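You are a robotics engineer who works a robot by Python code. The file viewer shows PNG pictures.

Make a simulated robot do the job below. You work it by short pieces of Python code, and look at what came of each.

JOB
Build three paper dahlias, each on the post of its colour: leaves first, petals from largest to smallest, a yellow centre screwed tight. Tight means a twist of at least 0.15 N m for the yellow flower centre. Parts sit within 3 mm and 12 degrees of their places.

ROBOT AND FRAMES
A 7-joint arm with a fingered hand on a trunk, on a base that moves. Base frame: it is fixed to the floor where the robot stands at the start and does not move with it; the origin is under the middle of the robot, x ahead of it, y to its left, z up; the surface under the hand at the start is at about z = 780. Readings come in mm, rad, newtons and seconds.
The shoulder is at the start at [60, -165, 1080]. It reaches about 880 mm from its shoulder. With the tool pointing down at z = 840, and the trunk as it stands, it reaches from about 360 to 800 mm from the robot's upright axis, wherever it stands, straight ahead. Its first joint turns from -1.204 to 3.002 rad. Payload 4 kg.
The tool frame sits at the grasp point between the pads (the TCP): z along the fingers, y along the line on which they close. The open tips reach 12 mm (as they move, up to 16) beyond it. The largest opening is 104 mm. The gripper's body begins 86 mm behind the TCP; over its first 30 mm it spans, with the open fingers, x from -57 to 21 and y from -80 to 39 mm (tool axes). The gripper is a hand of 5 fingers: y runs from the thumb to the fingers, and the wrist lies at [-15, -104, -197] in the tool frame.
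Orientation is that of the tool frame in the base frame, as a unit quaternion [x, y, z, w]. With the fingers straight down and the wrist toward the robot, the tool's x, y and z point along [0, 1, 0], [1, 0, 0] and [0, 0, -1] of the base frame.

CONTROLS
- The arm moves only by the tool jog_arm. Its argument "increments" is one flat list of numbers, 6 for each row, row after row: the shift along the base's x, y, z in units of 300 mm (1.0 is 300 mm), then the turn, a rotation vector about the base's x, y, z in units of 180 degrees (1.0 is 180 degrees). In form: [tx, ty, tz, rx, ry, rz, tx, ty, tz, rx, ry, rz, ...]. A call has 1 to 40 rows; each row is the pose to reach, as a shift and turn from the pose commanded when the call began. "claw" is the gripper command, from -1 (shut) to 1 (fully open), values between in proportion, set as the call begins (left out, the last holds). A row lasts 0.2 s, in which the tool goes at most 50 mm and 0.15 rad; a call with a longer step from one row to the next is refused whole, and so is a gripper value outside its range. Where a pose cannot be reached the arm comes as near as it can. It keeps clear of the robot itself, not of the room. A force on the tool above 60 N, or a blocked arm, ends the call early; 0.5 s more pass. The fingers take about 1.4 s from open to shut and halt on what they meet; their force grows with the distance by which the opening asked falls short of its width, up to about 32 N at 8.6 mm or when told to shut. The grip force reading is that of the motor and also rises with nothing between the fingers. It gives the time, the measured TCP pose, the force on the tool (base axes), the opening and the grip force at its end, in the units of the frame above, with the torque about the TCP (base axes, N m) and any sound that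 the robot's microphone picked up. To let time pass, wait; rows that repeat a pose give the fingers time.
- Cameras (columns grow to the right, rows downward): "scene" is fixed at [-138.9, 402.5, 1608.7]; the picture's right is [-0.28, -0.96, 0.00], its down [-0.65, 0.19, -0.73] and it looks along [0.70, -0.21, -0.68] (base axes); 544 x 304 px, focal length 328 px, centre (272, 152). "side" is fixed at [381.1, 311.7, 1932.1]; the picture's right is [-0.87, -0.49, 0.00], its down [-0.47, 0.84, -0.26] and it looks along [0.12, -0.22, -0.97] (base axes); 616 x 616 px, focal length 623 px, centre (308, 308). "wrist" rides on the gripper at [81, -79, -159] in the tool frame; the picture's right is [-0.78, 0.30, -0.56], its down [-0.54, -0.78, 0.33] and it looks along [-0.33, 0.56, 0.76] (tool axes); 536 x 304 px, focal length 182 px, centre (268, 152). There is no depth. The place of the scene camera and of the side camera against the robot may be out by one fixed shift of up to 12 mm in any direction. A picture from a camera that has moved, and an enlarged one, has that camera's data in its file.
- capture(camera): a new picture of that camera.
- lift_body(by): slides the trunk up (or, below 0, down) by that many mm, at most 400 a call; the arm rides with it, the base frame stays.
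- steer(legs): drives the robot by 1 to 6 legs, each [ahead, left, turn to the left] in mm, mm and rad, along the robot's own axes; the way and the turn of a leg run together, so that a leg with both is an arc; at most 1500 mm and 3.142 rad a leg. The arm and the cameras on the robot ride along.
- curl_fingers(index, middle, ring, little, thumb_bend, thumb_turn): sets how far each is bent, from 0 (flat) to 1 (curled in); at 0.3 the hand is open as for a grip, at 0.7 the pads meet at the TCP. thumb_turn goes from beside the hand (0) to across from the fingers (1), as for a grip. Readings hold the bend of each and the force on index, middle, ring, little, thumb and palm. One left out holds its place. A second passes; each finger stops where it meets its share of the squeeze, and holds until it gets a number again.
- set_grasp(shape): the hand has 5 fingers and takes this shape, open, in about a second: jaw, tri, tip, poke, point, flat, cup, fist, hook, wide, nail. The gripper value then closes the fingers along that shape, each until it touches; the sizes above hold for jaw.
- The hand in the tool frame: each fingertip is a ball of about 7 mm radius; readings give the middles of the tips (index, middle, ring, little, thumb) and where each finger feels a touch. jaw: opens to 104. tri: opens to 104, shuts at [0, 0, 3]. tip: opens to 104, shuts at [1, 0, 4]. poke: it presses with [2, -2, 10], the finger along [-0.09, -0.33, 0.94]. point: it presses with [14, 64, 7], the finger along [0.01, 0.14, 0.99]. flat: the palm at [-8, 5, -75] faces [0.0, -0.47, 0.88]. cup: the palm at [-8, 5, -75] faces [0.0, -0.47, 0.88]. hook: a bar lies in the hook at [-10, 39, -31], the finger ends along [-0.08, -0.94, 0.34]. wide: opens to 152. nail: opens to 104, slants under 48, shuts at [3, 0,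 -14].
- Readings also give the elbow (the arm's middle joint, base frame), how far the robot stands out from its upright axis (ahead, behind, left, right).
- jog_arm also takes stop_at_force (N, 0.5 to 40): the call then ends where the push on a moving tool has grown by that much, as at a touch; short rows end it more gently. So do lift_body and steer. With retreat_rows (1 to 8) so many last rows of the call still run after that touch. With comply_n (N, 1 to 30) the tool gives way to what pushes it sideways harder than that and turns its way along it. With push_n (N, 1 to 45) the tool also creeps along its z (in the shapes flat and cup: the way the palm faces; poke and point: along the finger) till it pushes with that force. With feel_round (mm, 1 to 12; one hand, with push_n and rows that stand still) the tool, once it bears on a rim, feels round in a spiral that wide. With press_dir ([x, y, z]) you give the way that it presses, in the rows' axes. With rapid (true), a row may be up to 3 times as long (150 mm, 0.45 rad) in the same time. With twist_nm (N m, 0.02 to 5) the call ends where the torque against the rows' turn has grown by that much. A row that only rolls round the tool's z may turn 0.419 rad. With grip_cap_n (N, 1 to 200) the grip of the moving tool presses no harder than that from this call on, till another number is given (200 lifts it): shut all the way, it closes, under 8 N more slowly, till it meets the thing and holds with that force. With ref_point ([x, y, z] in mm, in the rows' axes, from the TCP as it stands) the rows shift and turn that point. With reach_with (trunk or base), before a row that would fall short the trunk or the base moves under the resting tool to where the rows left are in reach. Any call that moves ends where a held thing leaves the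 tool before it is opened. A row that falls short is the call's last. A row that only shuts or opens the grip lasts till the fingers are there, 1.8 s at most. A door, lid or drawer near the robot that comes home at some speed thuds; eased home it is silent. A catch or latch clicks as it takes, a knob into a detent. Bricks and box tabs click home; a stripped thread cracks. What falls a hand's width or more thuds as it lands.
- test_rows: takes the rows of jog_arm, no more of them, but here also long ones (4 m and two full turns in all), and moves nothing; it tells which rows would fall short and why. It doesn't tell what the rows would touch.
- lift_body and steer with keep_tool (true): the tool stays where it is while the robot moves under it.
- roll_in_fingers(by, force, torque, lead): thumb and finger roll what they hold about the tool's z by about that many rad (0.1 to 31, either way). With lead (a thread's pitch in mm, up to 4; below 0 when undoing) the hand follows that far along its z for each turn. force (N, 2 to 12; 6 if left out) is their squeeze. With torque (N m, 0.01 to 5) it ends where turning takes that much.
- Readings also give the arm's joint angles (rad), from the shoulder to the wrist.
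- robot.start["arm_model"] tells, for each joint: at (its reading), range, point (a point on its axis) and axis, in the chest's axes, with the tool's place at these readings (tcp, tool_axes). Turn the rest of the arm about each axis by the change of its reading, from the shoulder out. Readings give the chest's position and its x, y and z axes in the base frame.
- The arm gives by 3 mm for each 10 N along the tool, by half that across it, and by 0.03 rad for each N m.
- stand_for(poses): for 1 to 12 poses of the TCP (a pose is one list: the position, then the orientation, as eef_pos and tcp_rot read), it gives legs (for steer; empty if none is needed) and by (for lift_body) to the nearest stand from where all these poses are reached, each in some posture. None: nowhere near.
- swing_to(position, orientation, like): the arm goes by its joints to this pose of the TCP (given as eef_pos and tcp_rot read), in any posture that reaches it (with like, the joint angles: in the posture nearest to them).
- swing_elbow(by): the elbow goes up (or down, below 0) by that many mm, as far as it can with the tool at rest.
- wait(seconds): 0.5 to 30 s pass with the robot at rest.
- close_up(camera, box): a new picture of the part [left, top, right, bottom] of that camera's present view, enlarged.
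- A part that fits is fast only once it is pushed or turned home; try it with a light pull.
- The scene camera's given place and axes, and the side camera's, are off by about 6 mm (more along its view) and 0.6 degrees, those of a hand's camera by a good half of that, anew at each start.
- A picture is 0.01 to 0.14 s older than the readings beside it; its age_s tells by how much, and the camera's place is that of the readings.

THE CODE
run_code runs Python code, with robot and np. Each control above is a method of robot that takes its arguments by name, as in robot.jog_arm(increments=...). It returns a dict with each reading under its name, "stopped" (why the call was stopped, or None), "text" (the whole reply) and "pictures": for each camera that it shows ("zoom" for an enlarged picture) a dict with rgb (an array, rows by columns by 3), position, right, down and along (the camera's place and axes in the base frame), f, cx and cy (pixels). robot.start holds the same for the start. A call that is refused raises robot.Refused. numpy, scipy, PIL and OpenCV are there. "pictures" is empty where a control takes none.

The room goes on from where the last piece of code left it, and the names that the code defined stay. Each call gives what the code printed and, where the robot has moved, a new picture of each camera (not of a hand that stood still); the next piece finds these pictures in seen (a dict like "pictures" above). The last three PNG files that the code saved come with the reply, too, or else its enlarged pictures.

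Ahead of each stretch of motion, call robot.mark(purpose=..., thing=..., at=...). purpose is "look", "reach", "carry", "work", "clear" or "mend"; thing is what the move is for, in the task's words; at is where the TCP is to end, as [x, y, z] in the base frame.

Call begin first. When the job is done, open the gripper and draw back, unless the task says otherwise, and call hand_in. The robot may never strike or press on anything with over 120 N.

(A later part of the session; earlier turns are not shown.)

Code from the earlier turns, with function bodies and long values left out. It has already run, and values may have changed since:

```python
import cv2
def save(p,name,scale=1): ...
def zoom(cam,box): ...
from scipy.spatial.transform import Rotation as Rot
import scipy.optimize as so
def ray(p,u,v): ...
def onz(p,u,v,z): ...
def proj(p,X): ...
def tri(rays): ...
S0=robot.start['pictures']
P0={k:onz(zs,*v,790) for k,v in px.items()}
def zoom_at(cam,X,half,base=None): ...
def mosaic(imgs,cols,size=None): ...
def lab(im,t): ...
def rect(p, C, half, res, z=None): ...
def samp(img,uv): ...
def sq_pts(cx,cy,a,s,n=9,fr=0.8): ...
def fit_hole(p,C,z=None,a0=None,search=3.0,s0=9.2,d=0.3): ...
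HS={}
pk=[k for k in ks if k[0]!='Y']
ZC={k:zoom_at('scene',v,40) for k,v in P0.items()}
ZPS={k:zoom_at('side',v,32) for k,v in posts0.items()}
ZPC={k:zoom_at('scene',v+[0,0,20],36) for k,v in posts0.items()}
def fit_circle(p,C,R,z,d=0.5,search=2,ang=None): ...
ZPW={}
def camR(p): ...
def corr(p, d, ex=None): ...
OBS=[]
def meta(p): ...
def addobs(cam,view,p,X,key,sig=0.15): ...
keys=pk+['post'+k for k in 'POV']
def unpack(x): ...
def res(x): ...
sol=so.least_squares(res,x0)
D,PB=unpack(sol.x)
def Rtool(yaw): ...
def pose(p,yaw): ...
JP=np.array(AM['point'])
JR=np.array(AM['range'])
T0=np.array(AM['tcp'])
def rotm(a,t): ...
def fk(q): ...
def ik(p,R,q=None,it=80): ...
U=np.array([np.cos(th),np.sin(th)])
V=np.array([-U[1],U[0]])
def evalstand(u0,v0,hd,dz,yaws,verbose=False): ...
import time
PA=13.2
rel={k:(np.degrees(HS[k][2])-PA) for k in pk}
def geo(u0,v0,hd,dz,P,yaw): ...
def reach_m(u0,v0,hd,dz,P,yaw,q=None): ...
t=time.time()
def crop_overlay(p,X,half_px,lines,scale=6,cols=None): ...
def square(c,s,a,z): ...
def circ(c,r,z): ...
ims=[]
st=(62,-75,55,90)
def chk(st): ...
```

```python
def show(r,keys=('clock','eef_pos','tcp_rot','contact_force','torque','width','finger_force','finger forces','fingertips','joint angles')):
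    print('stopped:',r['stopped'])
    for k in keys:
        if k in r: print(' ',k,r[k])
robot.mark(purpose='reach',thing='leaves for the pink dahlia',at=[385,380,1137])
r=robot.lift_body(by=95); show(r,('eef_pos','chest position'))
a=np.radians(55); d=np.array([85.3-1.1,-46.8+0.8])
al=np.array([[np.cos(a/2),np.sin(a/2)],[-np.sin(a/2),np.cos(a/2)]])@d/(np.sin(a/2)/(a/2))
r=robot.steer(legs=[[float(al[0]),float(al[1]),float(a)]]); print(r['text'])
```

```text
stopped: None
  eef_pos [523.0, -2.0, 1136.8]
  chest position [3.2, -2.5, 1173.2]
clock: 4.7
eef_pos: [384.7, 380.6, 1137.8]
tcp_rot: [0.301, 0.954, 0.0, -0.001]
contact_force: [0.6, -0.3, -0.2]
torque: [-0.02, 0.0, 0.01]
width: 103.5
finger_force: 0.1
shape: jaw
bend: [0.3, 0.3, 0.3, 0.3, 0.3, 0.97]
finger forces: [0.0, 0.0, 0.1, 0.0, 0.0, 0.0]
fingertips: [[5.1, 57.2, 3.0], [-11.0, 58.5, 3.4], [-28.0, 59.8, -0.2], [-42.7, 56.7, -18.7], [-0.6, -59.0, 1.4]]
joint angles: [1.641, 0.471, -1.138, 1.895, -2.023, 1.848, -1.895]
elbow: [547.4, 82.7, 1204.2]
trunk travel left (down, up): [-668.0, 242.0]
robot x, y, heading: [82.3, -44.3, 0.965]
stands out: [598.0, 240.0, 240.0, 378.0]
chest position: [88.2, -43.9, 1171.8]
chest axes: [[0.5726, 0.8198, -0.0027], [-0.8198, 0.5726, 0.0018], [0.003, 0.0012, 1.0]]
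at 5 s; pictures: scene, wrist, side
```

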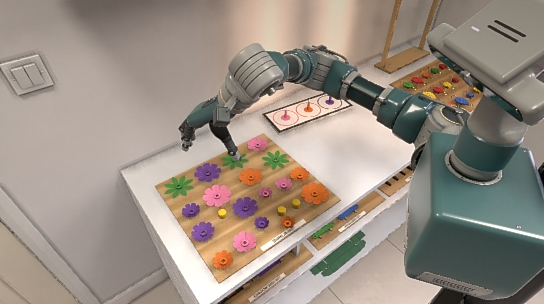

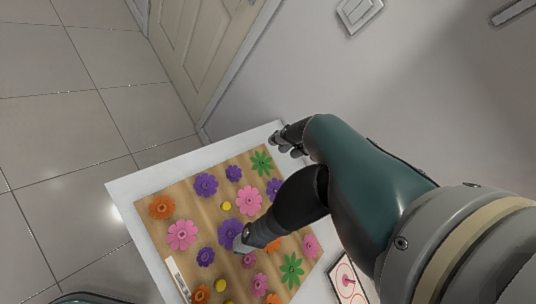

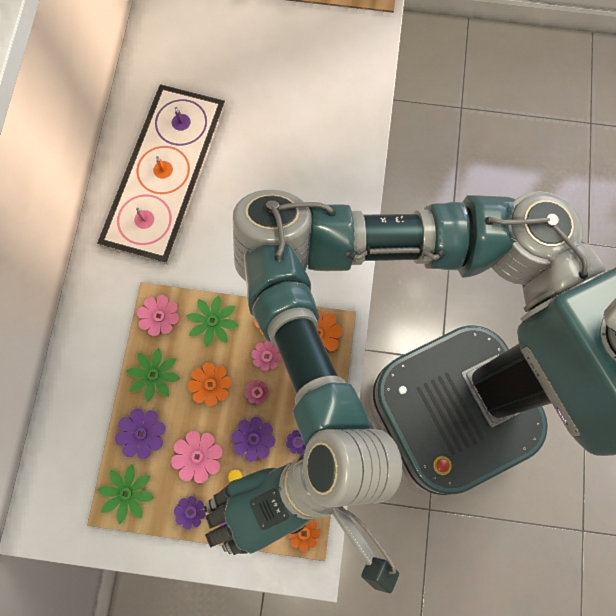

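```python
VIEW=[0]
def wzoom(X,W=None,half=44.6):
    W=W or robot.capture(camera='wrist')['pictures']['wrist']
    u,v=proj(corr(W,D['wrist']),X)
    if not(4<u<532 and 4<v<300): return None
    hh=half*304/536
    u=np.clip(u,half,536-half); v=np.clip(v,hh,304-hh)
    return zoom('wrist',[u-half,v-hh,u+half,v+hh])
def observe(kl,search=2,thr=2.5,add=True,png='a.png'):
    VIEW[0]+=1; W=robot.capture(camera='wrist')['pictures']['wrist']; ims=[]
    for k in kl:
        z=wzoom(PB[k],W)
        if z is None: continue
        zc=corr(z,D['wrist'])
        if k.startswith('post'):
            q,s=fit_circle(zc,PB[k],19.9,PB[k][2],search=search); L=[circ(q,q[2],PB[k][2])]; ok=s>5.5 and abs(q[2]-19.9)<0.4; h=28
        else:
            q,s=fit_hole(zc,PB[k],a0=HS[k][2],search=search,s0=9.45); L=[square(q,q[3],q[2],PB[k][2])]; h=14
            ok=s>thr and abs(q[3]-9.45)<0.45 and abs(q[2]-HS[k][2])<0.06
        print(k,q[:2]-PB[k][:2],q[2:],round(s,1),ok)
        X=np.r_[q[:2],PB[k][2]]
        hp=h*zc['f']/((X-zc['position'])@zc['along'])
        ims.append(lab(cv2.resize(crop_overlay(zc,X,hp,L,scale=260/2/hp),(260,260)),k))
        if ok and add: OBS.append(('wrist',VIEW[0],meta(z),proj(zc,X),k,0.2))
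    if ims and png: save(mosaic(ims,min(6,len(ims))),png)
def BA(verbose=True):
    global D,XB
    views=sorted({o[1] for o in OBS if o[0]=='wrist'}); n0=20+2*len(keys)
    x=np.r_[XB[:n0],np.zeros(6*len(views))]
    groups={}
    for o in OBS: groups.setdefault((o[0],o[1]),[]).append(o)
    G=[]
    for (cam,view),L in groups.items():
        p=L[0][2]
        G.append((cam,view,p['position'],camR(p),np.array([(o[3]-[o[2]['cx'],o[2]['cy']])/o[2]['f'] for o in L]),[keys.index(o[4]) for o in L],np.array([o[5] for o in L])))
    isp=np.array([k.startswith('post') for k in keys])
    def res(x):
        P=np.c_[x[20:n0].reshape(-1,2),np.where(isp,x[19],x[18])]; r=[]
        for cam,view,pos,R,nuv,idx,sig in G:
            d=x[{'side':0,'scene':6,'wrist':12}[cam]:][:6].copy()
            if cam=='wrist': d+=x[n0+6*views.index(view):][:6]
            R2=R@Rot.from_rotvec(d[3:]*1e-3).as_matrix(); Xc=(P[idx]-pos-R@d[:3])@R2
            r.append(((Xc[:,:2]-nuv*Xc[:,2:])/sig[:,None]).ravel())
        r+=[x[:12]/7,x[12:15]/2.2,x[15:18]/4,(x[n0:].reshape(-1,6)/np.array([.3,.3,.3,.8,.8,.8])).ravel()]
        return np.concatenate(r)
    sol=so.least_squares(res,x,loss='soft_l1',f_scale=2); XB=sol.x
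    D,P=unpack(XB); PB.update(P)
    sd=np.sqrt(np.diag(np.linalg.inv(sol.jac.T@sol.jac)))
    if verbose:
        print(D,'rms',np.sqrt(np.mean(sol.fun**2)),'z',XB[18:20],'sd',sd[12:22]); print(XB[n0:].reshape(-1,6))
XB=sol.x.copy()
observe(['O4','P3','V3','V4','G3','P1','V5','O5','P4','G1','P2','P5','postP'],search=4)
BA()
robot.mark(purpose='reach',thing='leaves for the pink dahlia',at=[float(v) for v in PB['G3']])
r=robot.set_grasp(shape='nail'); print(r['text'])
```

```text
O4 [-4.63  0.63] [0.47 9.49] 4.7 True
P3 [-4.65  0.6 ] [0.46 9.58] 5.8 True
V3 [-4.6   0.73] [0.37 9.65] 3.4 True
V4 [-4.55  0.67] [-0.41  9.76] 3.1 True
G3 [-4.31  0.72] [0.37 9.7 ] 2.3 False
P1 [-4.35  0.83] [0.37 9.7 ] 4.4 True
V5 [-4.64  0.67] [0.36 9.64] 4.1 True
O5 [-4.51  0.55] [0.02 9.51] 4.6 True
P4 [-4.33  0.45] [0.37 9.61] 4.5 True
G1 [-4.19  0.37] [0.33 9.73] 2.9 True
P2 [-4.03  0.44] [0.35 9.82] 3.3 True
P5 [-4.32  0.5 ] [-0.45  9.58] 4.5 True
postP [-3.71  0.26] [19.82] 6.7 True
{'side': array([ 5.09,  3.8 , -6.45,  1.61,  4.63, -0.2 ]), 'scene': array([ 7.67,  0.53, -2.52, -0.19, -7.58,  2.17]), 'wrist': array([ 1.91,  2.31,  1.21,  4.2 , -2.16,  2.6 ])} rms 0.27497698228724554 z [792.46 793.22] sd [1.59 1.69 2.04 1.91 1.56 2.38 3.29 3.31 2.88 1.85]
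[[-0.03  0.04 -0.02 -0.01 -0.02 -0.04]
 [ 0.06 -0.01  0.04  0.16 -0.06  0.14]]
clock: 5.6
eef_pos: [384.5, 380.7, 1137.6]
tcp_rot: [0.301, 0.954, 0.0, -0.001]
contact_force: [-0.3, 0.3, 0.4]
torque: [0.02, -0.01, 0.01]
width: 103.1
finger_force: 0.1
shape: nail
bend: [0.31, 0.9, 0.92, 0.92, 0.3, 0.97]
finger forces: [0.0, 0.0, 0.0, 0.0, 0.0, 0.0]
fingertips: [[1.2, 58.2, 3.4], [-8.9, -4.0, -42.2], [-25.4, -7.1, -49.9], [-36.6, -8.9, -54.9], [-0.6, -59.0, 1.4]]
joint angles: [1.641, 0.471, -1.138, 1.895, -2.023, 1.848, -1.894]
elbow: [545.6, 86.0, 1201.9]
trunk travel left (down, up): [-668.0, 242.0]
robot x, y, heading: [82.3, -44.2, 0.965]
stands out: [589.0, 240.0, 240.0, 378.0]
chest position: [88.2, -43.9, 1171.8]
chest axes: [[0.5724, 0.82, -0.0028], [-0.82, 0.5724, 0.0017], [0.003, 0.0013, 1.0]]
at 6 s; pictures: scene, wrist, side, a.png
```

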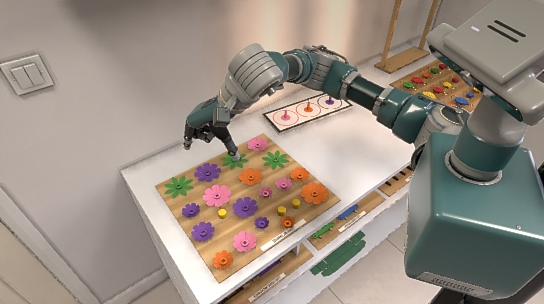

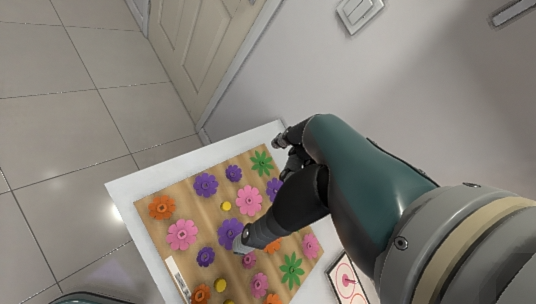

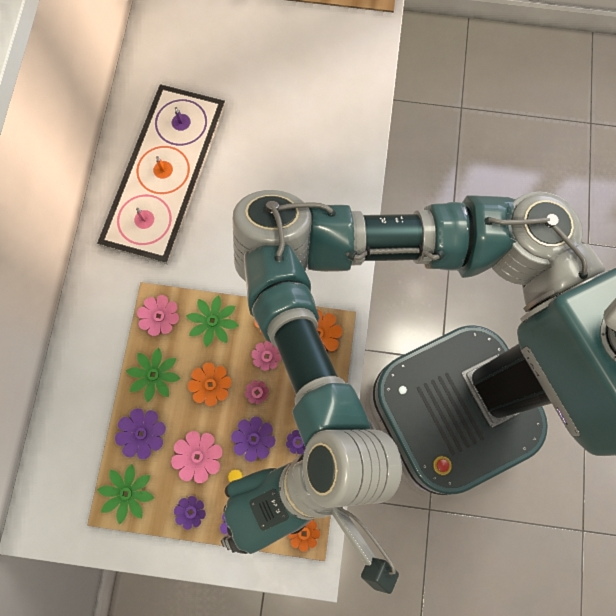

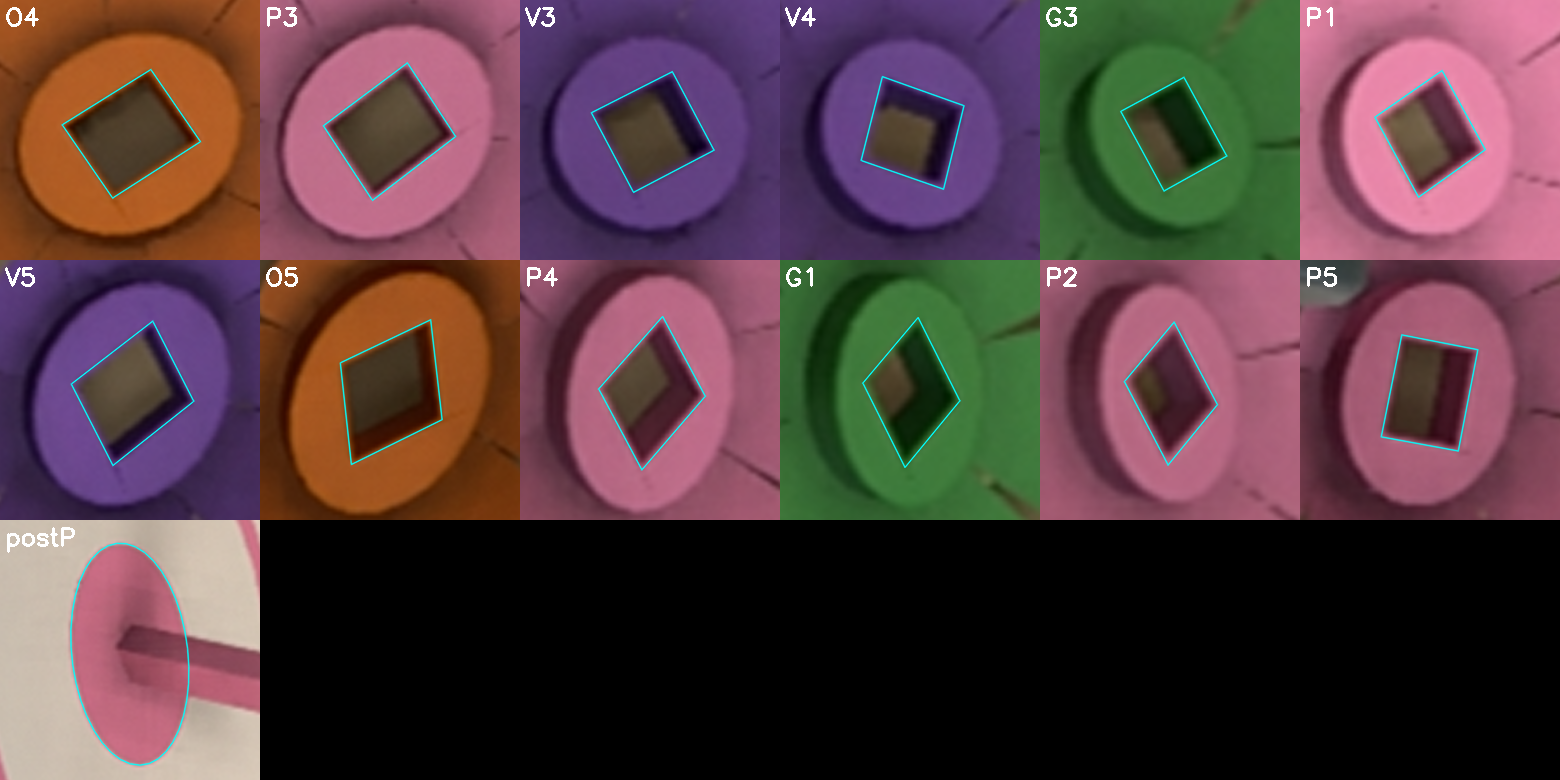

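```python
ST={'r':r}
CAMT=np.array([81,-79,-159.])
def tool_pose(r=None):
    r=r or ST['r']
    return np.array(r['eef_pos'],float),Rot.from_quat(r['tcp_rot'])
def yaw_of(R): 
    y=R.as_matrix()[:,1]; return np.degrees(np.arctan2(y[1],y[0]))
def path_rows(wps,R1,vmax=42,wmax=0.125,blend=25,nmin=2,rot_span=(0,1),p0=None,R0_=None,hold=0):
    pp,RR=tool_pose()
    p0=pp if p0 is None else p0; R0_=RR if R0_ is None else R0_
    P=[p0]+[np.array(w,float) for w in wps]
    pts=[P[0]]
    for i in range(1,len(P)-1):
        a,b,c=P[i-1],P[i],P[i+1]; la=np.linalg.norm(b-a);lc=np.linalg.norm(c-b)
        if la<1e-6 or lc<1e-6: continue
        s=b+(a-b)/la*min(blend,la/2); e=b+(c-b)/lc*min(blend,lc/2)
        for t in np.linspace(0,1,12): pts.append((1-t)**2*s+2*t*(1-t)*b+t*t*e)
    pts.append(P[-1]); pts=np.array(pts)
    L=np.r_[0,np.cumsum(np.linalg.norm(np.diff(pts,axis=0),axis=1)+1e-9)]
    rv=(R1*R0_.inv()).as_rotvec()
    for n in range(nmin,41):
        t=np.arange(1,n+1)/n
        ta=min(0.5,3.0/n)  # ramps
        s=np.where(t<ta,t*t/(2*ta),np.where(t>1-ta,1-ta-(1-t)**2/(2*ta),t-ta/2))/(1-ta)
        X=np.stack([np.interp(s*L[-1],L,pts[:,j]) for j in range(3)],1)
        f=np.clip((s-rot_span[0])/(rot_span[1]-rot_span[0]),0,1)
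        if np.linalg.norm(np.diff(np.r_[[p0],X],axis=0),axis=1).max()<=vmax and np.diff(np.r_[0,f]).max()*np.linalg.norm(rv)<=wmax: break
    rows=np.c_[(X-p0)/300,f[:,None]*rv/np.pi]
    if hold: rows=np.r_[rows,np.tile(rows[-1],(hold,1))]
    return [float(v) for v in rows.ravel()]
def jog(rows,**kw):
    r=robot.jog_arm(increments=rows,**kw); ST['r']=r; return r
def claw_for(w): return float(-1+2*w/104)
def goto(wps,yaw,w=None,test=False,kw=None,**pk_):
    R1=Rtool(np.radians(yaw)) if np.isscalar(yaw) else yaw
    rows=path_rows(wps,R1,**pk_)
    if test: return robot.test_rows(increments=rows)['text']
    kw=dict(kw or {})
    if w is not None: kw['claw']=claw_for(w)
    return jog(rows,**kw)
for k in keys: print(k,PB[k])
PY={'P':15,'O':-5,'V':-10}
tgt=PB['G3']+[0,0,30]
print(goto([tgt+[0,0,60],tgt],PY['P']+rel['G3'],test=True,blend=60))
```

```text
G1 [663.53 155.58 792.46]
G2 [705.67 296.71 792.46]
G3 [633.05 497.9  792.46]
O1 [477.4   79.7  792.46]
O2 [603.84 260.95 792.46]
O3 [564.46  99.09 792.46]
O4 [326.45 402.75 792.46]
O5 [391.92 199.17 792.46]
P1 [556.54 382.86 792.46]
P2 [756.73 197.54 792.46]
P3 [364.92 334.85 792.46]
P4 [539.13 164.56 792.46]
P5 [520.99 231.47 792.46]
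V1 [666.57 397.66 792.46]
V2 [484.11 306.63 792.46]
V3 [431.29 443.05 792.46]
V4 [516.64 468.55 792.46]
V5 [411.48 272.65 792.46]
postP [886.93  46.02 793.22]
postO [912.82 -63.   793.22]
postV [ 938.67 -172.07  793.22]
every row is in reach
fingertips at the last pose, as now bent (base frame): [[685.0, 521.0, 820.0], [631.0, 488.0, 865.0], [635.0, 472.0, 873.0], [637.0, 461.0, 878.0], [577.0, 475.0, 821.0]]
at 6 s; pictures: scene, wrist, side
```

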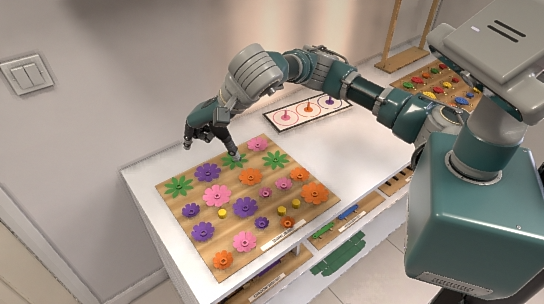

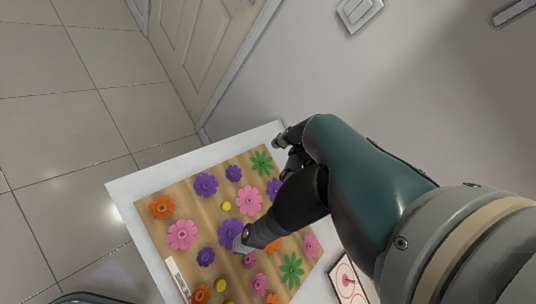

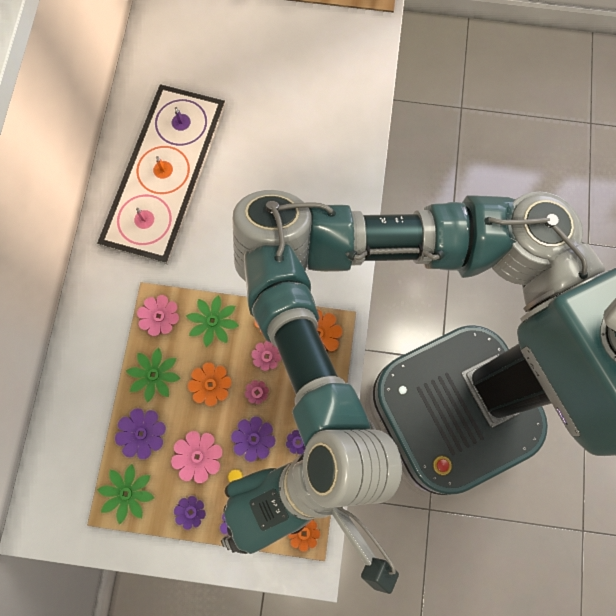

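```python
robot.mark(purpose='reach',thing='leaves for the pink dahlia',at=[float(v) for v in tgt])
r=goto([tgt+[0,0,60],tgt],PY['P']+rel['G3'],w=32,blend=60); print(r['text'])
observe(['G3','V4','V3','V1','P1','G2','V2','P3'],search=3)
z=wzoom(tool_pose()[0]-[0,0,8]); save(z,'b.png',2)
```

```text
clock: 9.6
eef_pos: [631.4, 497.0, 821.7]
tcp_rot: [0.553, 0.833, 0.0, 0.001]
contact_force: [-0.1, -0.2, 0.4]
torque: [-0.03, -0.01, 0.01]
width: 31.8
finger_force: 0.0
shape: nail
bend: [0.7, 0.93, 0.95, 0.96, 0.5, 1.0]
finger forces: [0.0, 0.0, 0.0, 0.1, 0.1, 0.0]
fingertips: [[1.3, 23.3, -14.0], [-9.1, -4.4, -46.4], [-24.7, -6.8, -55.4], [-35.4, -7.8, -61.4], [3.0, -23.6, -14.6]]
joint angles: [1.279, 0.271, -1.457, 0.803, -2.429, 1.152, -1.854]
elbow: [496.2, 129.3, 1084.0]
joints allow a turn about the tool's z of: [0.349, -0.873]
trunk travel left (down, up): [-668.0, 242.0]
robot x, y, heading: [82.3, -44.3, 0.965]
stands out: [820.0, 240.0, 240.0, 309.0]
chest position: [87.8, -43.4, 1174.3]
chest axes: [[0.5724, 0.82, -0.0036], [-0.82, 0.5724, 0.0017], [0.0035, 0.002, 1.0]]
G3 [-2.31  4.02] [0.39 9.42] 0.1 False
V1 [ 1.64 -3.25] [ 0.34 10.92] 1.4 False
G2 [3.75 2.12] [0.52 8.  ] 0.0 False
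at 10 s; pictures: scene, wrist, side, a.png, b.png
```

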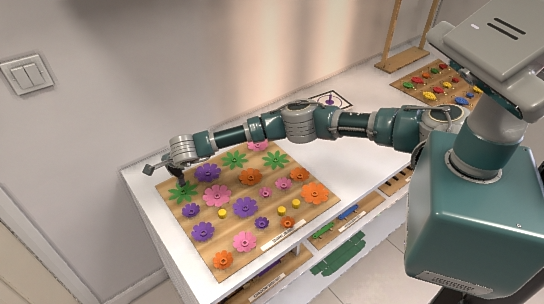

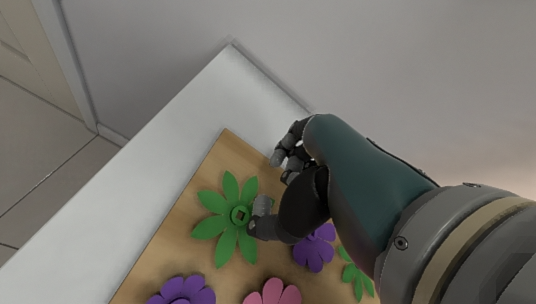

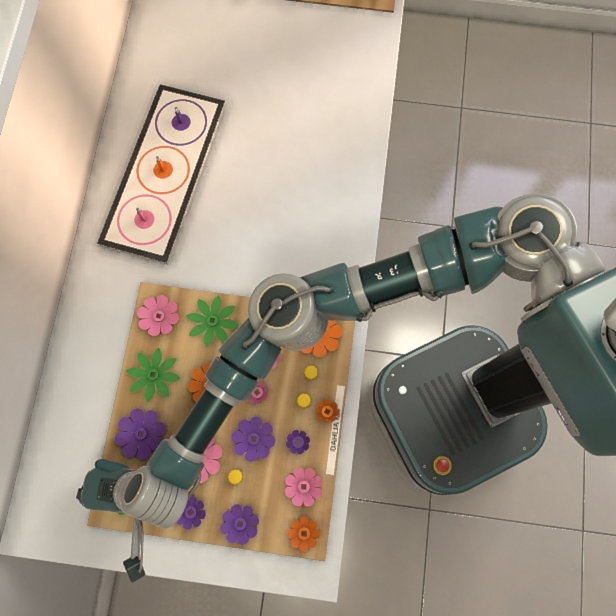

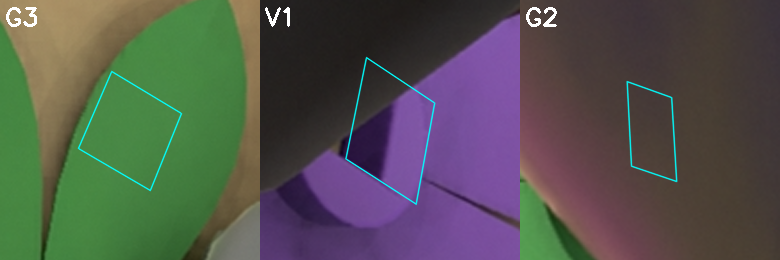

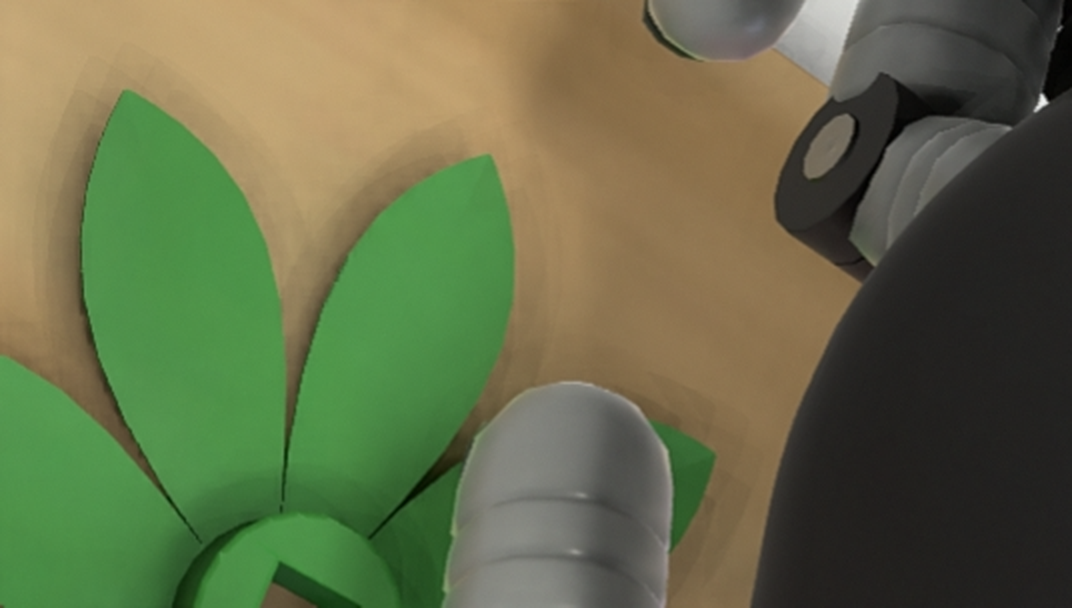

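```python
W=robot.capture(camera='wrist')['pictures']['wrist']; Wc=corr(W,D['wrist'])
print(meta(W))
im=cv2.resize(W['rgb'],None,fx=2.5,fy=2.5,interpolation=cv2.INTER_CUBIC)
for k in PB:
    u,v=proj(Wc,PB[k])*2.5
    if 0<u<1340 and 0<v<800: cv2.circle(im,(int(u),int(v)),5,(255,255,0),1); cv2.putText(im,k,(int(u)+6,int(v)),0,0.5,(255,255,0),1)
save(im,'a.png')
print(onz(Wc,241,214,792.5))
z=zoom('scene',[150,150,270,217]); save(z,'b.png',2)
z2=zoom_at('scene',P0['G3'],40)
save(mosaic([ZC['G3']['rgb'],z2['rgb']],2),'c.png')
```

```text
{'position': array([529.3, 542.7, 980.6]), 'right': array([ 0.57, -0.6 ,  0.56]), 'down': array([-0.51, -0.8 , -0.33]), 'along': array([ 0.64, -0.09, -0.76]), 'f': 182.4, 'cx': 268.0, 'cy': 152.0, 'age_s': 0.036}
[605.55 487.01 792.5 ]
at 10 s; pictures: a.png, b.png, c.png
```

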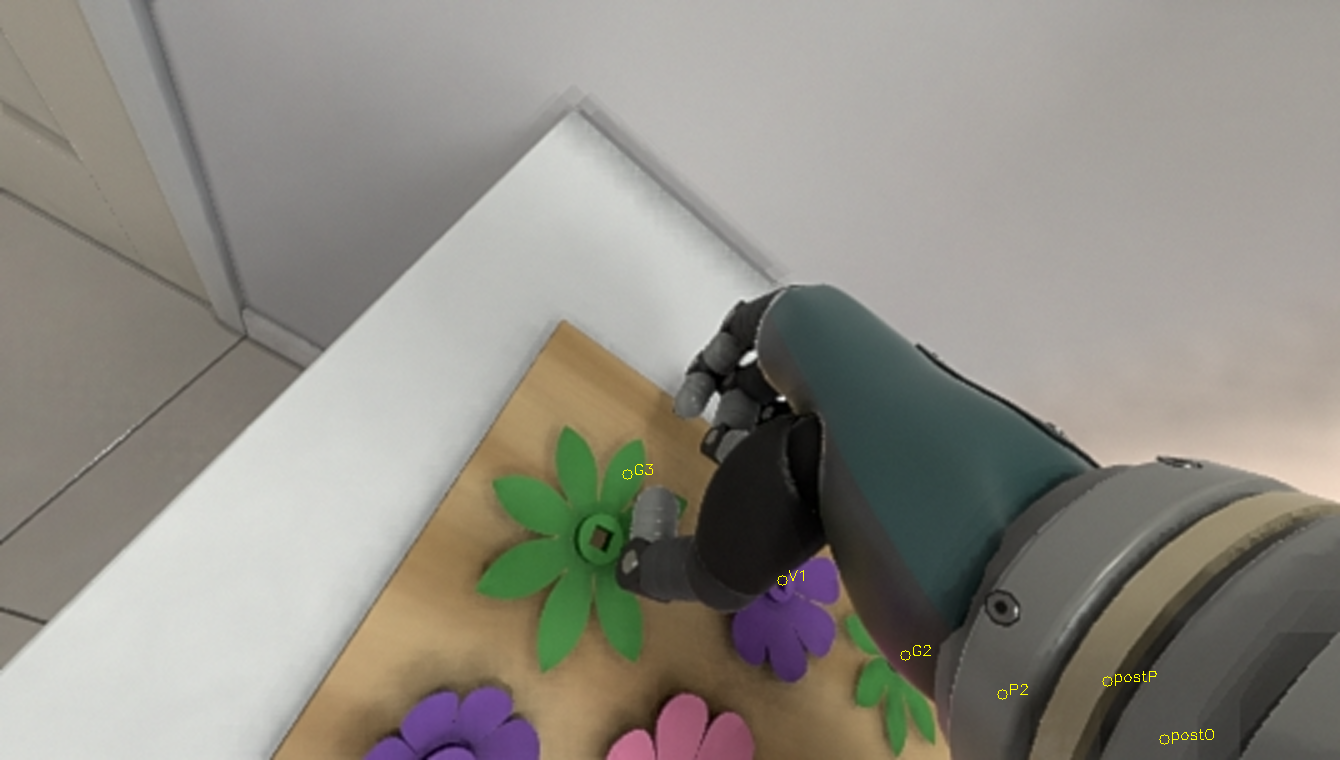

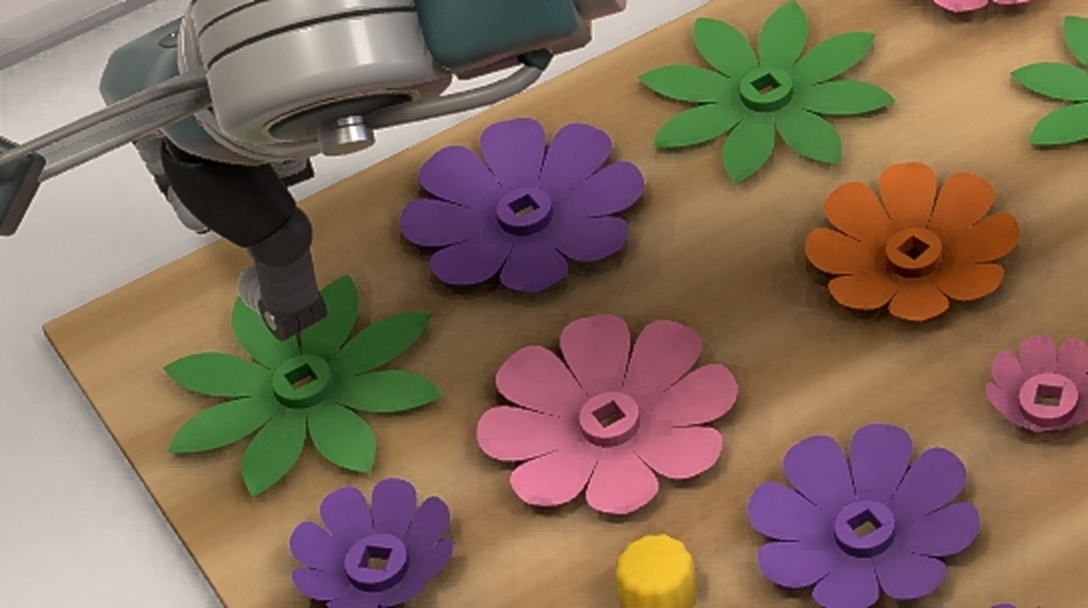

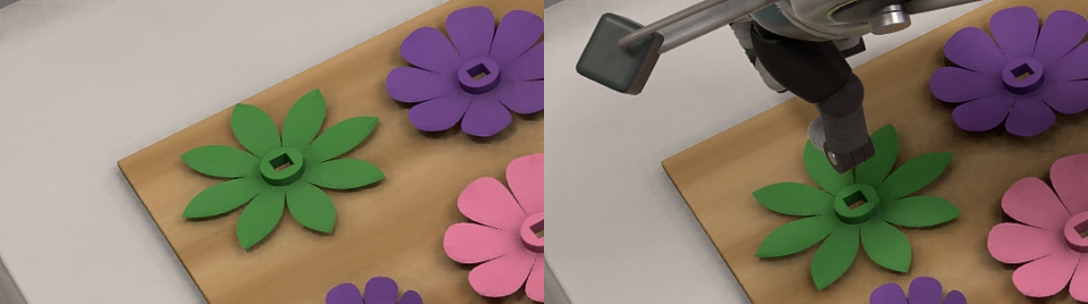

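```python
def newkey(k,k2,X):
    global XB
    n0=20+2*len(keys); XB=np.r_[XB[:n0],X[:2]]; keys.append(k2); PB[k2]=np.array(X,float); HS[k2]=HS[k].copy()
newkey('G3','G3b',np.array([605.5,487,792.5]))
observe(['G3b'],search=3)
zc=corr(z2,D['scene']); q,s=fit_hole(zc,PB['G3b'],a0=HS['G3'][2],search=4); print(q,s)
OBS.append(('scene',0,meta(z2),proj(zc,[*q[:2],PB['G3b'][2]]),'G3b',0.3))
BA(); print(PB['G3b'])
# fingertips as seen by the wrist camera
def tips_world(r=None):
    r=r or ST['r']; p,R=tool_pose(r); return p+R.apply(np.array(r['fingertips']))
z=zoom('wrist',[215,140,325,240]); zc=corr(z,D['wrist'])
im=z['rgb'].copy(); im=cv2.resize(im,None,fx=3,fy=3,interpolation=cv2.INTER_CUBIC)
for t in tips_world()[[0,4]]:
    u,v=proj(zc,t)*3; rr=7*zc['f']/np.linalg.norm(t-zc['position'])*3
    cv2.circle(im,(int(u),int(v)),int(rr),(0,255,255),1)
save(im,'b.png')
```

```text
G3b [-1.11 -0.68] [0.37 9.19] 5.2 True
[604.88 486.02   0.37   9.49] 2.535247292430855
{'side': array([ 4.82,  4.12, -6.75,  1.62,  4.57, -1.2 ]), 'scene': array([ 7.84,  0.68, -2.83, -0.25, -8.25,  1.44]), 'wrist': array([ 1.7 ,  2.01,  1.22,  4.64, -2.55,  1.8 ])} rms 0.2690713917224942 z [792.24 792.99] sd [1.49 1.05 1.82 1.58 1.11 1.44 2.35 2.38 1.19 1.22]
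[[-0.04  0.05 -0.01 -0.   -0.04 -0.08]
 [ 0.05 -0.    0.03  0.14 -0.1   0.16]
 [ 0.03 -0.01  0.01  0.02  0.04 -0.01]]
[604.61 486.66 792.24]
at 10 s; pictures: a.png, b.png
```

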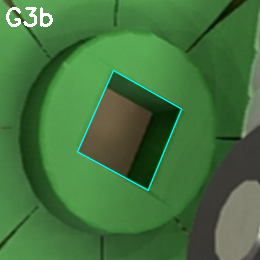

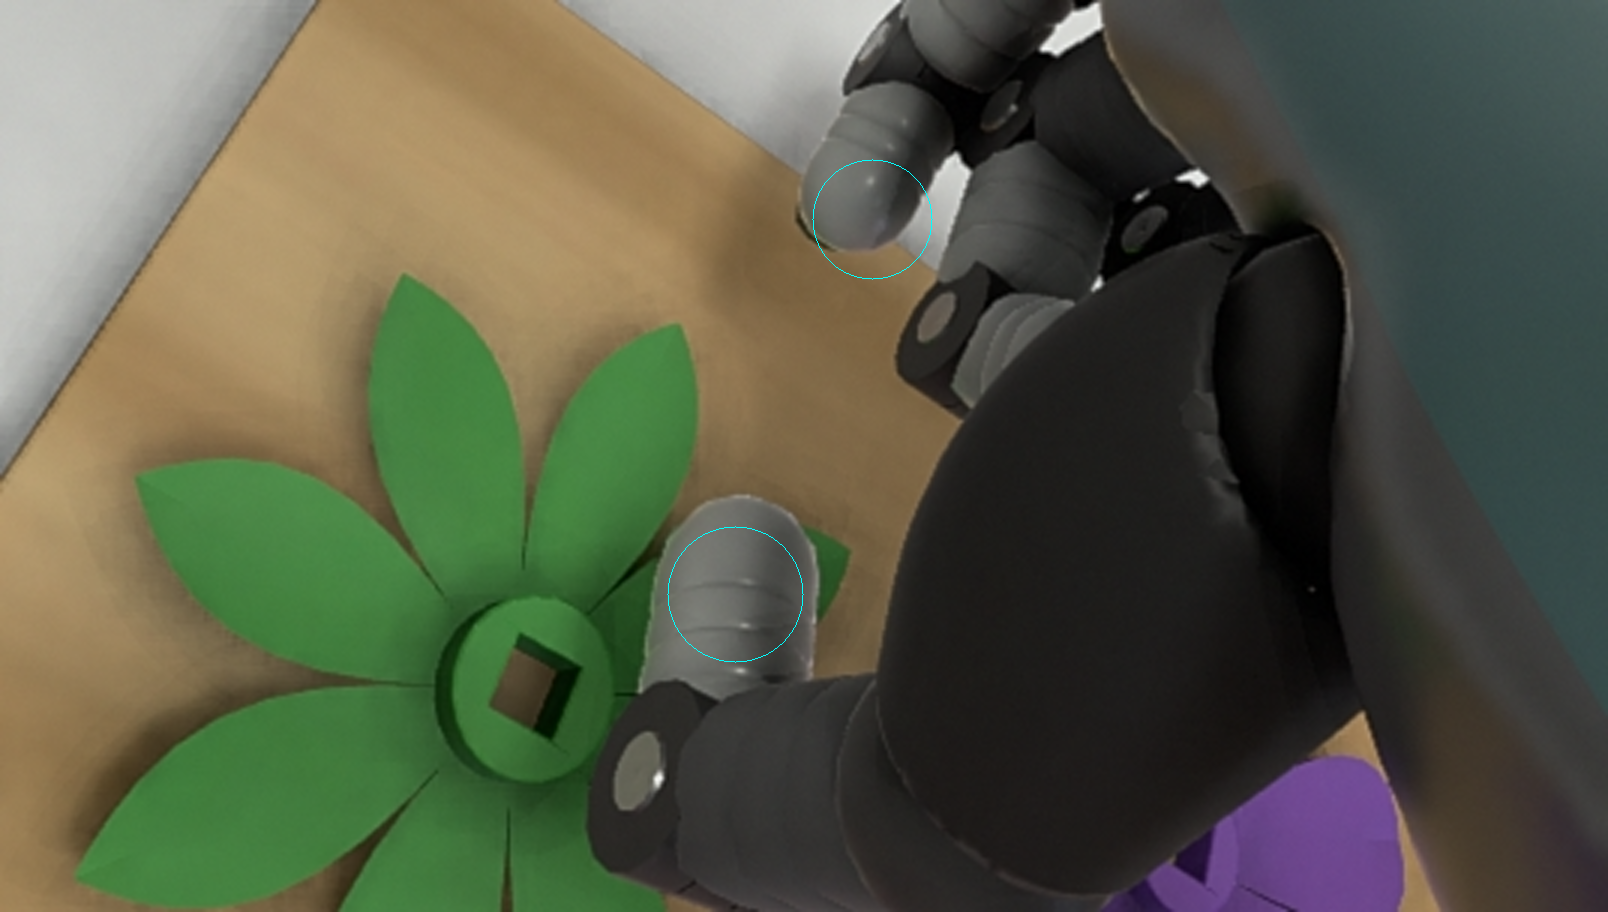

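```python
TIPOBS=[]
tw=tips_world()
for t,uv in ((tw[0],(861/3,189/3)),(tw[4],(738/3,574/3))):
    TIPOBS.append(((t-z['position'])@camR(z),(np.array(uv)-[z['cx'],z['cy']])/z['f']))
def BA(verbose=True,tipsig=0.6):
    global D,XB,DV
    views=sorted({o[1] for o in OBS if o[0]=='wrist'}); n0=20+2*len(keys)
    x=np.r_[XB[:n0],np.zeros(6*len(views))]
    groups={}
    for o in OBS: groups.setdefault((o[0],o[1]),[]).append(o)
    G=[]
    for (cam,view),L in groups.items():
        p=L[0][2]
        G.append((cam,view,p['position'],camR(p),np.array([(o[3]-[o[2]['cx'],o[2]['cy']])/o[2]['f'] for o in L]),[keys.index(o[4]) for o in L],np.array([o[5] for o in L])))
    isp=np.array([k.startswith('post') for k in keys])
    SV=np.tile([.3,.3,.3,.8,.8,.8],(len(views),1)); SV[0]=[3,3,.5,1,1,4]
    def res(x):
        P=np.c_[x[20:n0].reshape(-1,2),np.where(isp,x[19],x[18])]; r=[]
        for cam,view,pos,R,nuv,idx,sig in G:
            d=x[{'side':0,'scene':6,'wrist':12}[cam]:][:6].copy()
            if cam=='wrist':
                e=x[n0+6*views.index(view):][:6]; d+=np.r_[e[:3]@R,e[3:]@R]
            R2=R@Rot.from_rotvec(d[3:]*1e-3).as_matrix(); Xc=(P[idx]-pos-R@d[:3])@R2
            r.append(((Xc[:,:2]-nuv*Xc[:,2:])/sig[:,None]).ravel())
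        Rw=Rot.from_rotvec(x[15:18]*1e-3).as_matrix()
        for Xc,nuv in TIPOBS:
            Xc=(Xc-x[12:15])@Rw; r.append((Xc[:2]-nuv*Xc[2])/tipsig)
        r+=[x[:12]/7,x[12:15]/3,x[15:18]/5,(x[n0:].reshape(-1,6)/SV).ravel()]
        return np.concatenate(r)
    sol=so.least_squares(res,x,loss='soft_l1',f_scale=2); XB=sol.x
    D,P=unpack(XB); PB.update(P); DV=XB[n0:].reshape(-1,6)
    sd=np.sqrt(np.diag(np.linalg.inv(sol.jac.T@sol.jac)))
    if verbose:
        print(D,'cost',sol.cost,'z',XB[18:20],'sd',sd[12:22]); print(DV)
BA(tipsig=100); print(PB['G3b'])
BA(); print(PB['G3b'])
zc=corr(z,D['wrist']); print([proj(zc,t)*3 for t in tw[[0,4]]])
```

```text
{'side': array([ 4.48,  4.49, -5.98,  1.29,  4.58,  0.74]), 'scene': array([ 6.  ,  0.71, -2.1 , -0.3 , -7.05,  2.87]), 'wrist': array([ 1.88,  1.27,  2.12,  3.87, -1.94,  3.45])} cost 4.740939956142972 z [792.24 792.95] sd [2.25 1.7  2.37 2.01 1.43 2.26 3.48 3.49 1.26 1.54]
[[-1.29  0.95 -0.1  -0.01  0.02 -0.  ]
 [ 0.03  0.01  0.02  0.16  0.06  0.02]
 [-0.   -0.02  0.   -0.03  0.   -0.01]]
[605.4  487.05 792.24]
{'side': array([ 3.97,  2.6 , -1.9 ,  0.96,  5.71, -0.88]), 'scene': array([ 8.9 ,  0.67,  1.49, -0.87, -7.82,  1.73]), 'wrist': array([ 2.24,  4.71,  3.25,  4.21, -2.87,  2.65])} cost 9.813261879328522 z [791.33 791.96] sd [0.6  0.64 1.98 1.92 1.34 2.08 2.01 2.05 1.15 1.33]
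[[ 1.14  1.2  -0.2  -0.09 -0.02  0.41]
 [-0.13  0.08 -0.    0.27  0.38  0.17]
 [ 0.13 -0.08  0.07 -0.14 -0.21  0.01]]
[604.43 484.23 791.33]
[array([869.3 , 196.11]), array([730.08, 572.37])]
at 10 s; pictures: none, as the robot has not moved
```

```python
MID=np.array([2.3,0,-14.3])
def tcp_for(X,yaw,off=MID): return np.array(X,float)-Rtool(np.radians(yaw)).apply(off)
yaw=PY['P']+rel['G3']
hub=np.array([604.8,485.3,791.7])
tgt=tcp_for(hub+[0,0,9],yaw)
robot.mark(purpose='reach',thing='leaves for the pink dahlia',at=[float(v) for v in tgt])
r=goto([tgt+[0,0,14],tgt],yaw,vmax=20,blend=12); show(r); print(tgt)
observe(['G3b'],search=3)
def hand_view(name='b.png',sc=3,extra=None):
    z=zoom('wrist',[225,150,315,215]); zc=corr(z,D['wrist'])
    im=cv2.resize(z['rgb'],None,fx=sc,fy=sc,interpolation=cv2.INTER_CUBIC)
    for t in tips_world()[[0,4]]:
        u,v=proj(zc,t)*sc; rr=7*zc['f']/np.linalg.norm(t-zc['position'])*sc
        cv2.circle(im,(int(u),int(v)),int(rr),(0,255,255),1)
    if name: save(im,name)
    return z,im
z,_=hand_view()
save(zoom_at('scene',hub+[0,0,10],30),'c.png',2)
```

```text
stopped: None
  clock 10.8
  eef_pos [605.9, 483.5, 787.8]
  tcp_rot [0.557, 0.831, 0.0, 0.001]
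  contact_force [-0.4, -0.3, 0.3]
  torque [0.0, 0.01, 0.0]
  width 31.8
  finger_force 0.1
  finger forces [0.0, 0.0, 0.1, 0.0, 0.0, 0.0]
  fingertips [[1.3, 23.3, -14.0], [-9.1, -4.4, -46.4], [-24.7, -6.8, -55.4], [-35.4, -7.8, -61.4], [3.0, -23.6, -14.6]]
  joint angles [1.22, 0.297, -1.492, 0.909, -2.482, 1.171, -1.733]
[605.68 483.17 786.4 ]
G3b [-1.4   1.01] [0.38 9.1 ] 4.4 True
at 11 s; pictures: scene, wrist, side, a.png, b.png, c.png
```

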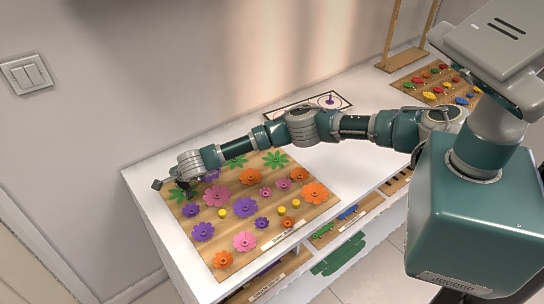

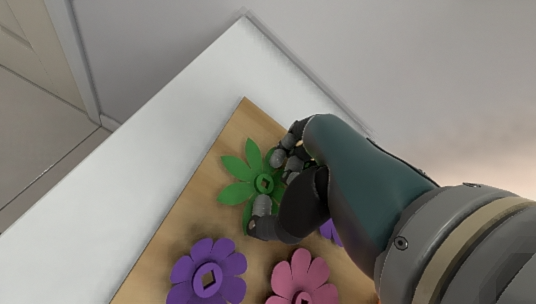

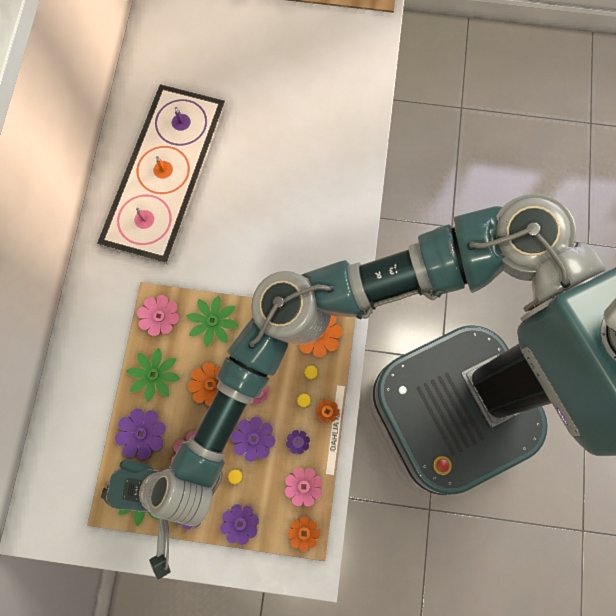

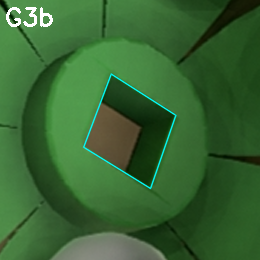

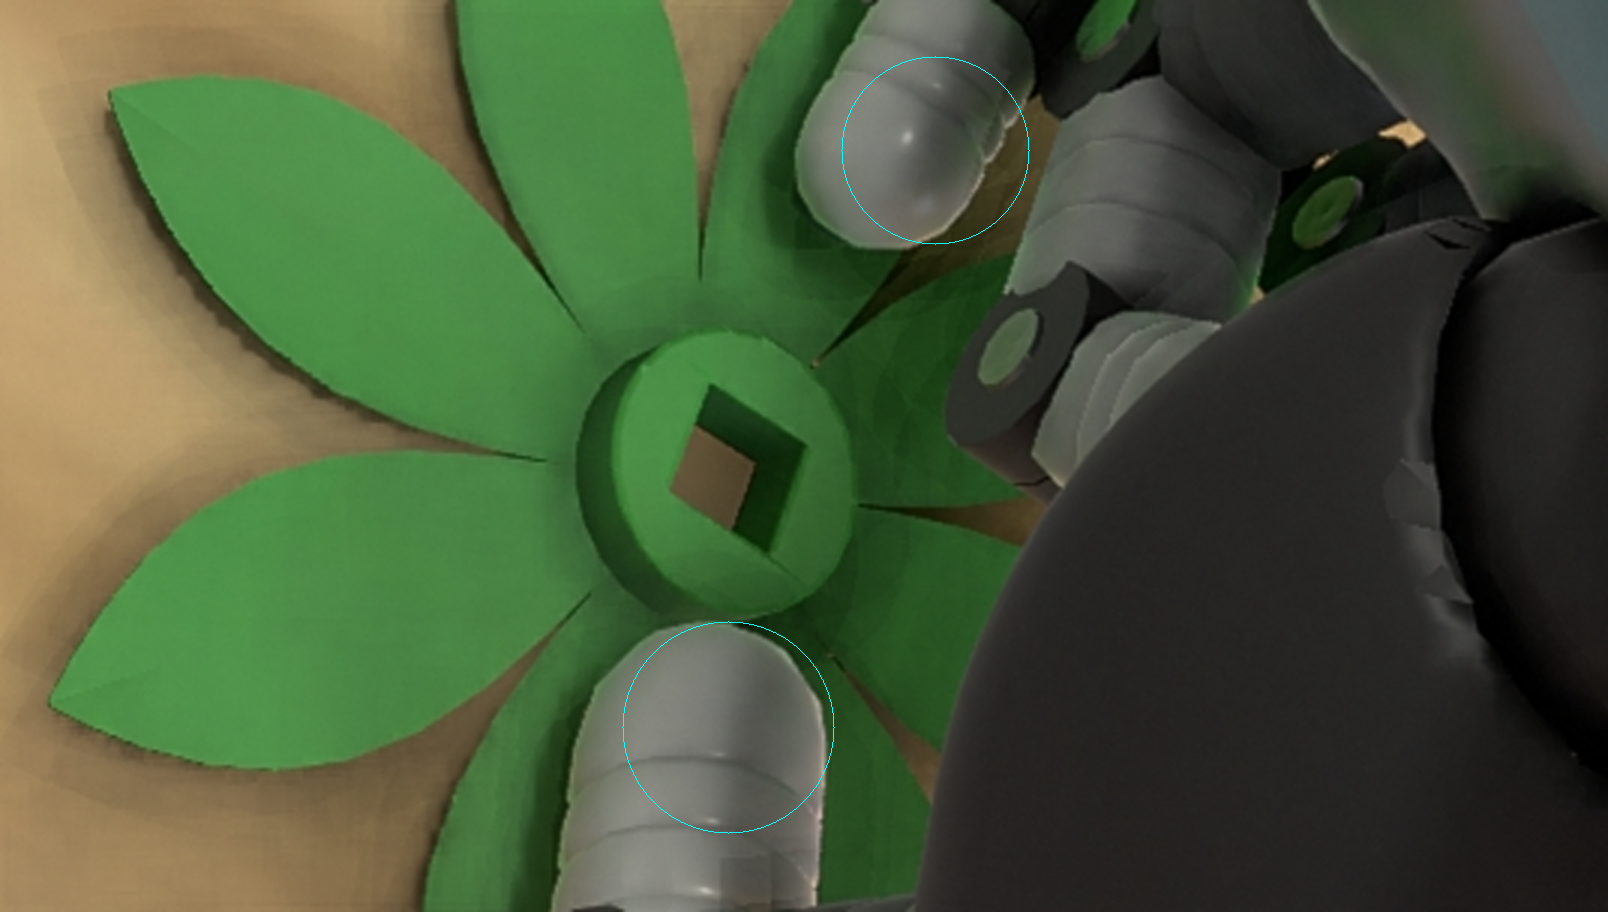

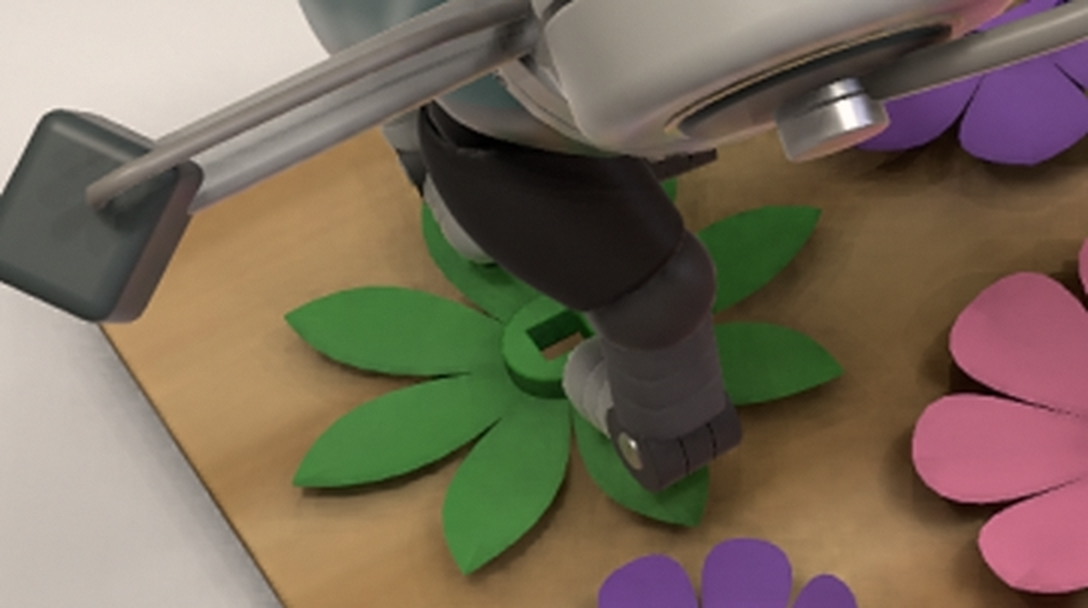

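```python
c=robot.capture(camera='wrist'); print(c.keys(), c['text'], meta(c['pictures']['wrist']))
r=robot.wait(seconds=0.5); show(r); ST['r']=r
c=robot.capture(camera='wrist'); print(meta(c['pictures']['wrist']))
W=c['pictures']['wrist']
p,R=tool_pose(); print(R.inv().apply(W['position']-p), R.inv().as_matrix()@camR(W))
p,R=tool_pose(robot.start); W=S0['wrist']; print(R.inv().apply(W['position']-p), R.inv().as_matrix()@camR(W))
print(c['pictures']['wrist']['position'])
```

```text
dict_keys(['stopped', 'text', 'taken', 'pictures']) taken {'position': array([502.3, 531.4, 945. ]), 'right': array([ 0.57, -0.6 ,  0.56]), 'down': array([-0.52, -0.79, -0.33]), 'along': array([ 0.64, -0.1 , -0.76]), 'f': 182.4, 'cx': 268.0, 'cy': 152.0, 'age_s': 0.031}
stopped: None
  clock 11.4
  eef_pos [606.0, 483.4, 787.9]
  tcp_rot [0.557, 0.831, -0.001, 0.001]
  contact_force [0.7, -0.3, 0.3]
  torque [0.01, 0.02, 0.01]
  width 31.8
  finger_force 0.1
  finger forces [0.0, 0.0, 0.0, 0.0, 0.1, 0.0]
  fingertips [[1.3, 23.3, -14.0], [-9.1, -4.4, -46.4], [-24.7, -6.8, -55.4], [-35.4, -7.8, -61.4], [3.0, -23.6, -14.6]]
  joint angles [1.22, 0.297, -1.492, 0.909, -2.482, 1.171, -1.733]
{'position': array([502.4, 531.3, 945.1]), 'right': array([ 0.57, -0.6 ,  0.56]), 'down': array([-0.52, -0.79, -0.33]), 'along': array([ 0.64, -0.1 , -0.76]), 'f': 182.4, 'cx': 268.0, 'cy': 152.0, 'age_s': 0.039}
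[  83.24  -77.71 -157.39] [[-0.78 -0.53 -0.34]
 [ 0.3  -0.78  0.56]
 [-0.56  0.33  0.76]]
[  82.16  -75.38 -158.67] [[-0.77 -0.54 -0.34]
 [ 0.3  -0.78  0.56]
 [-0.56  0.33  0.76]]
[502.4 531.3 945.1]
at 11 s; pictures: scene, wrist, side
```

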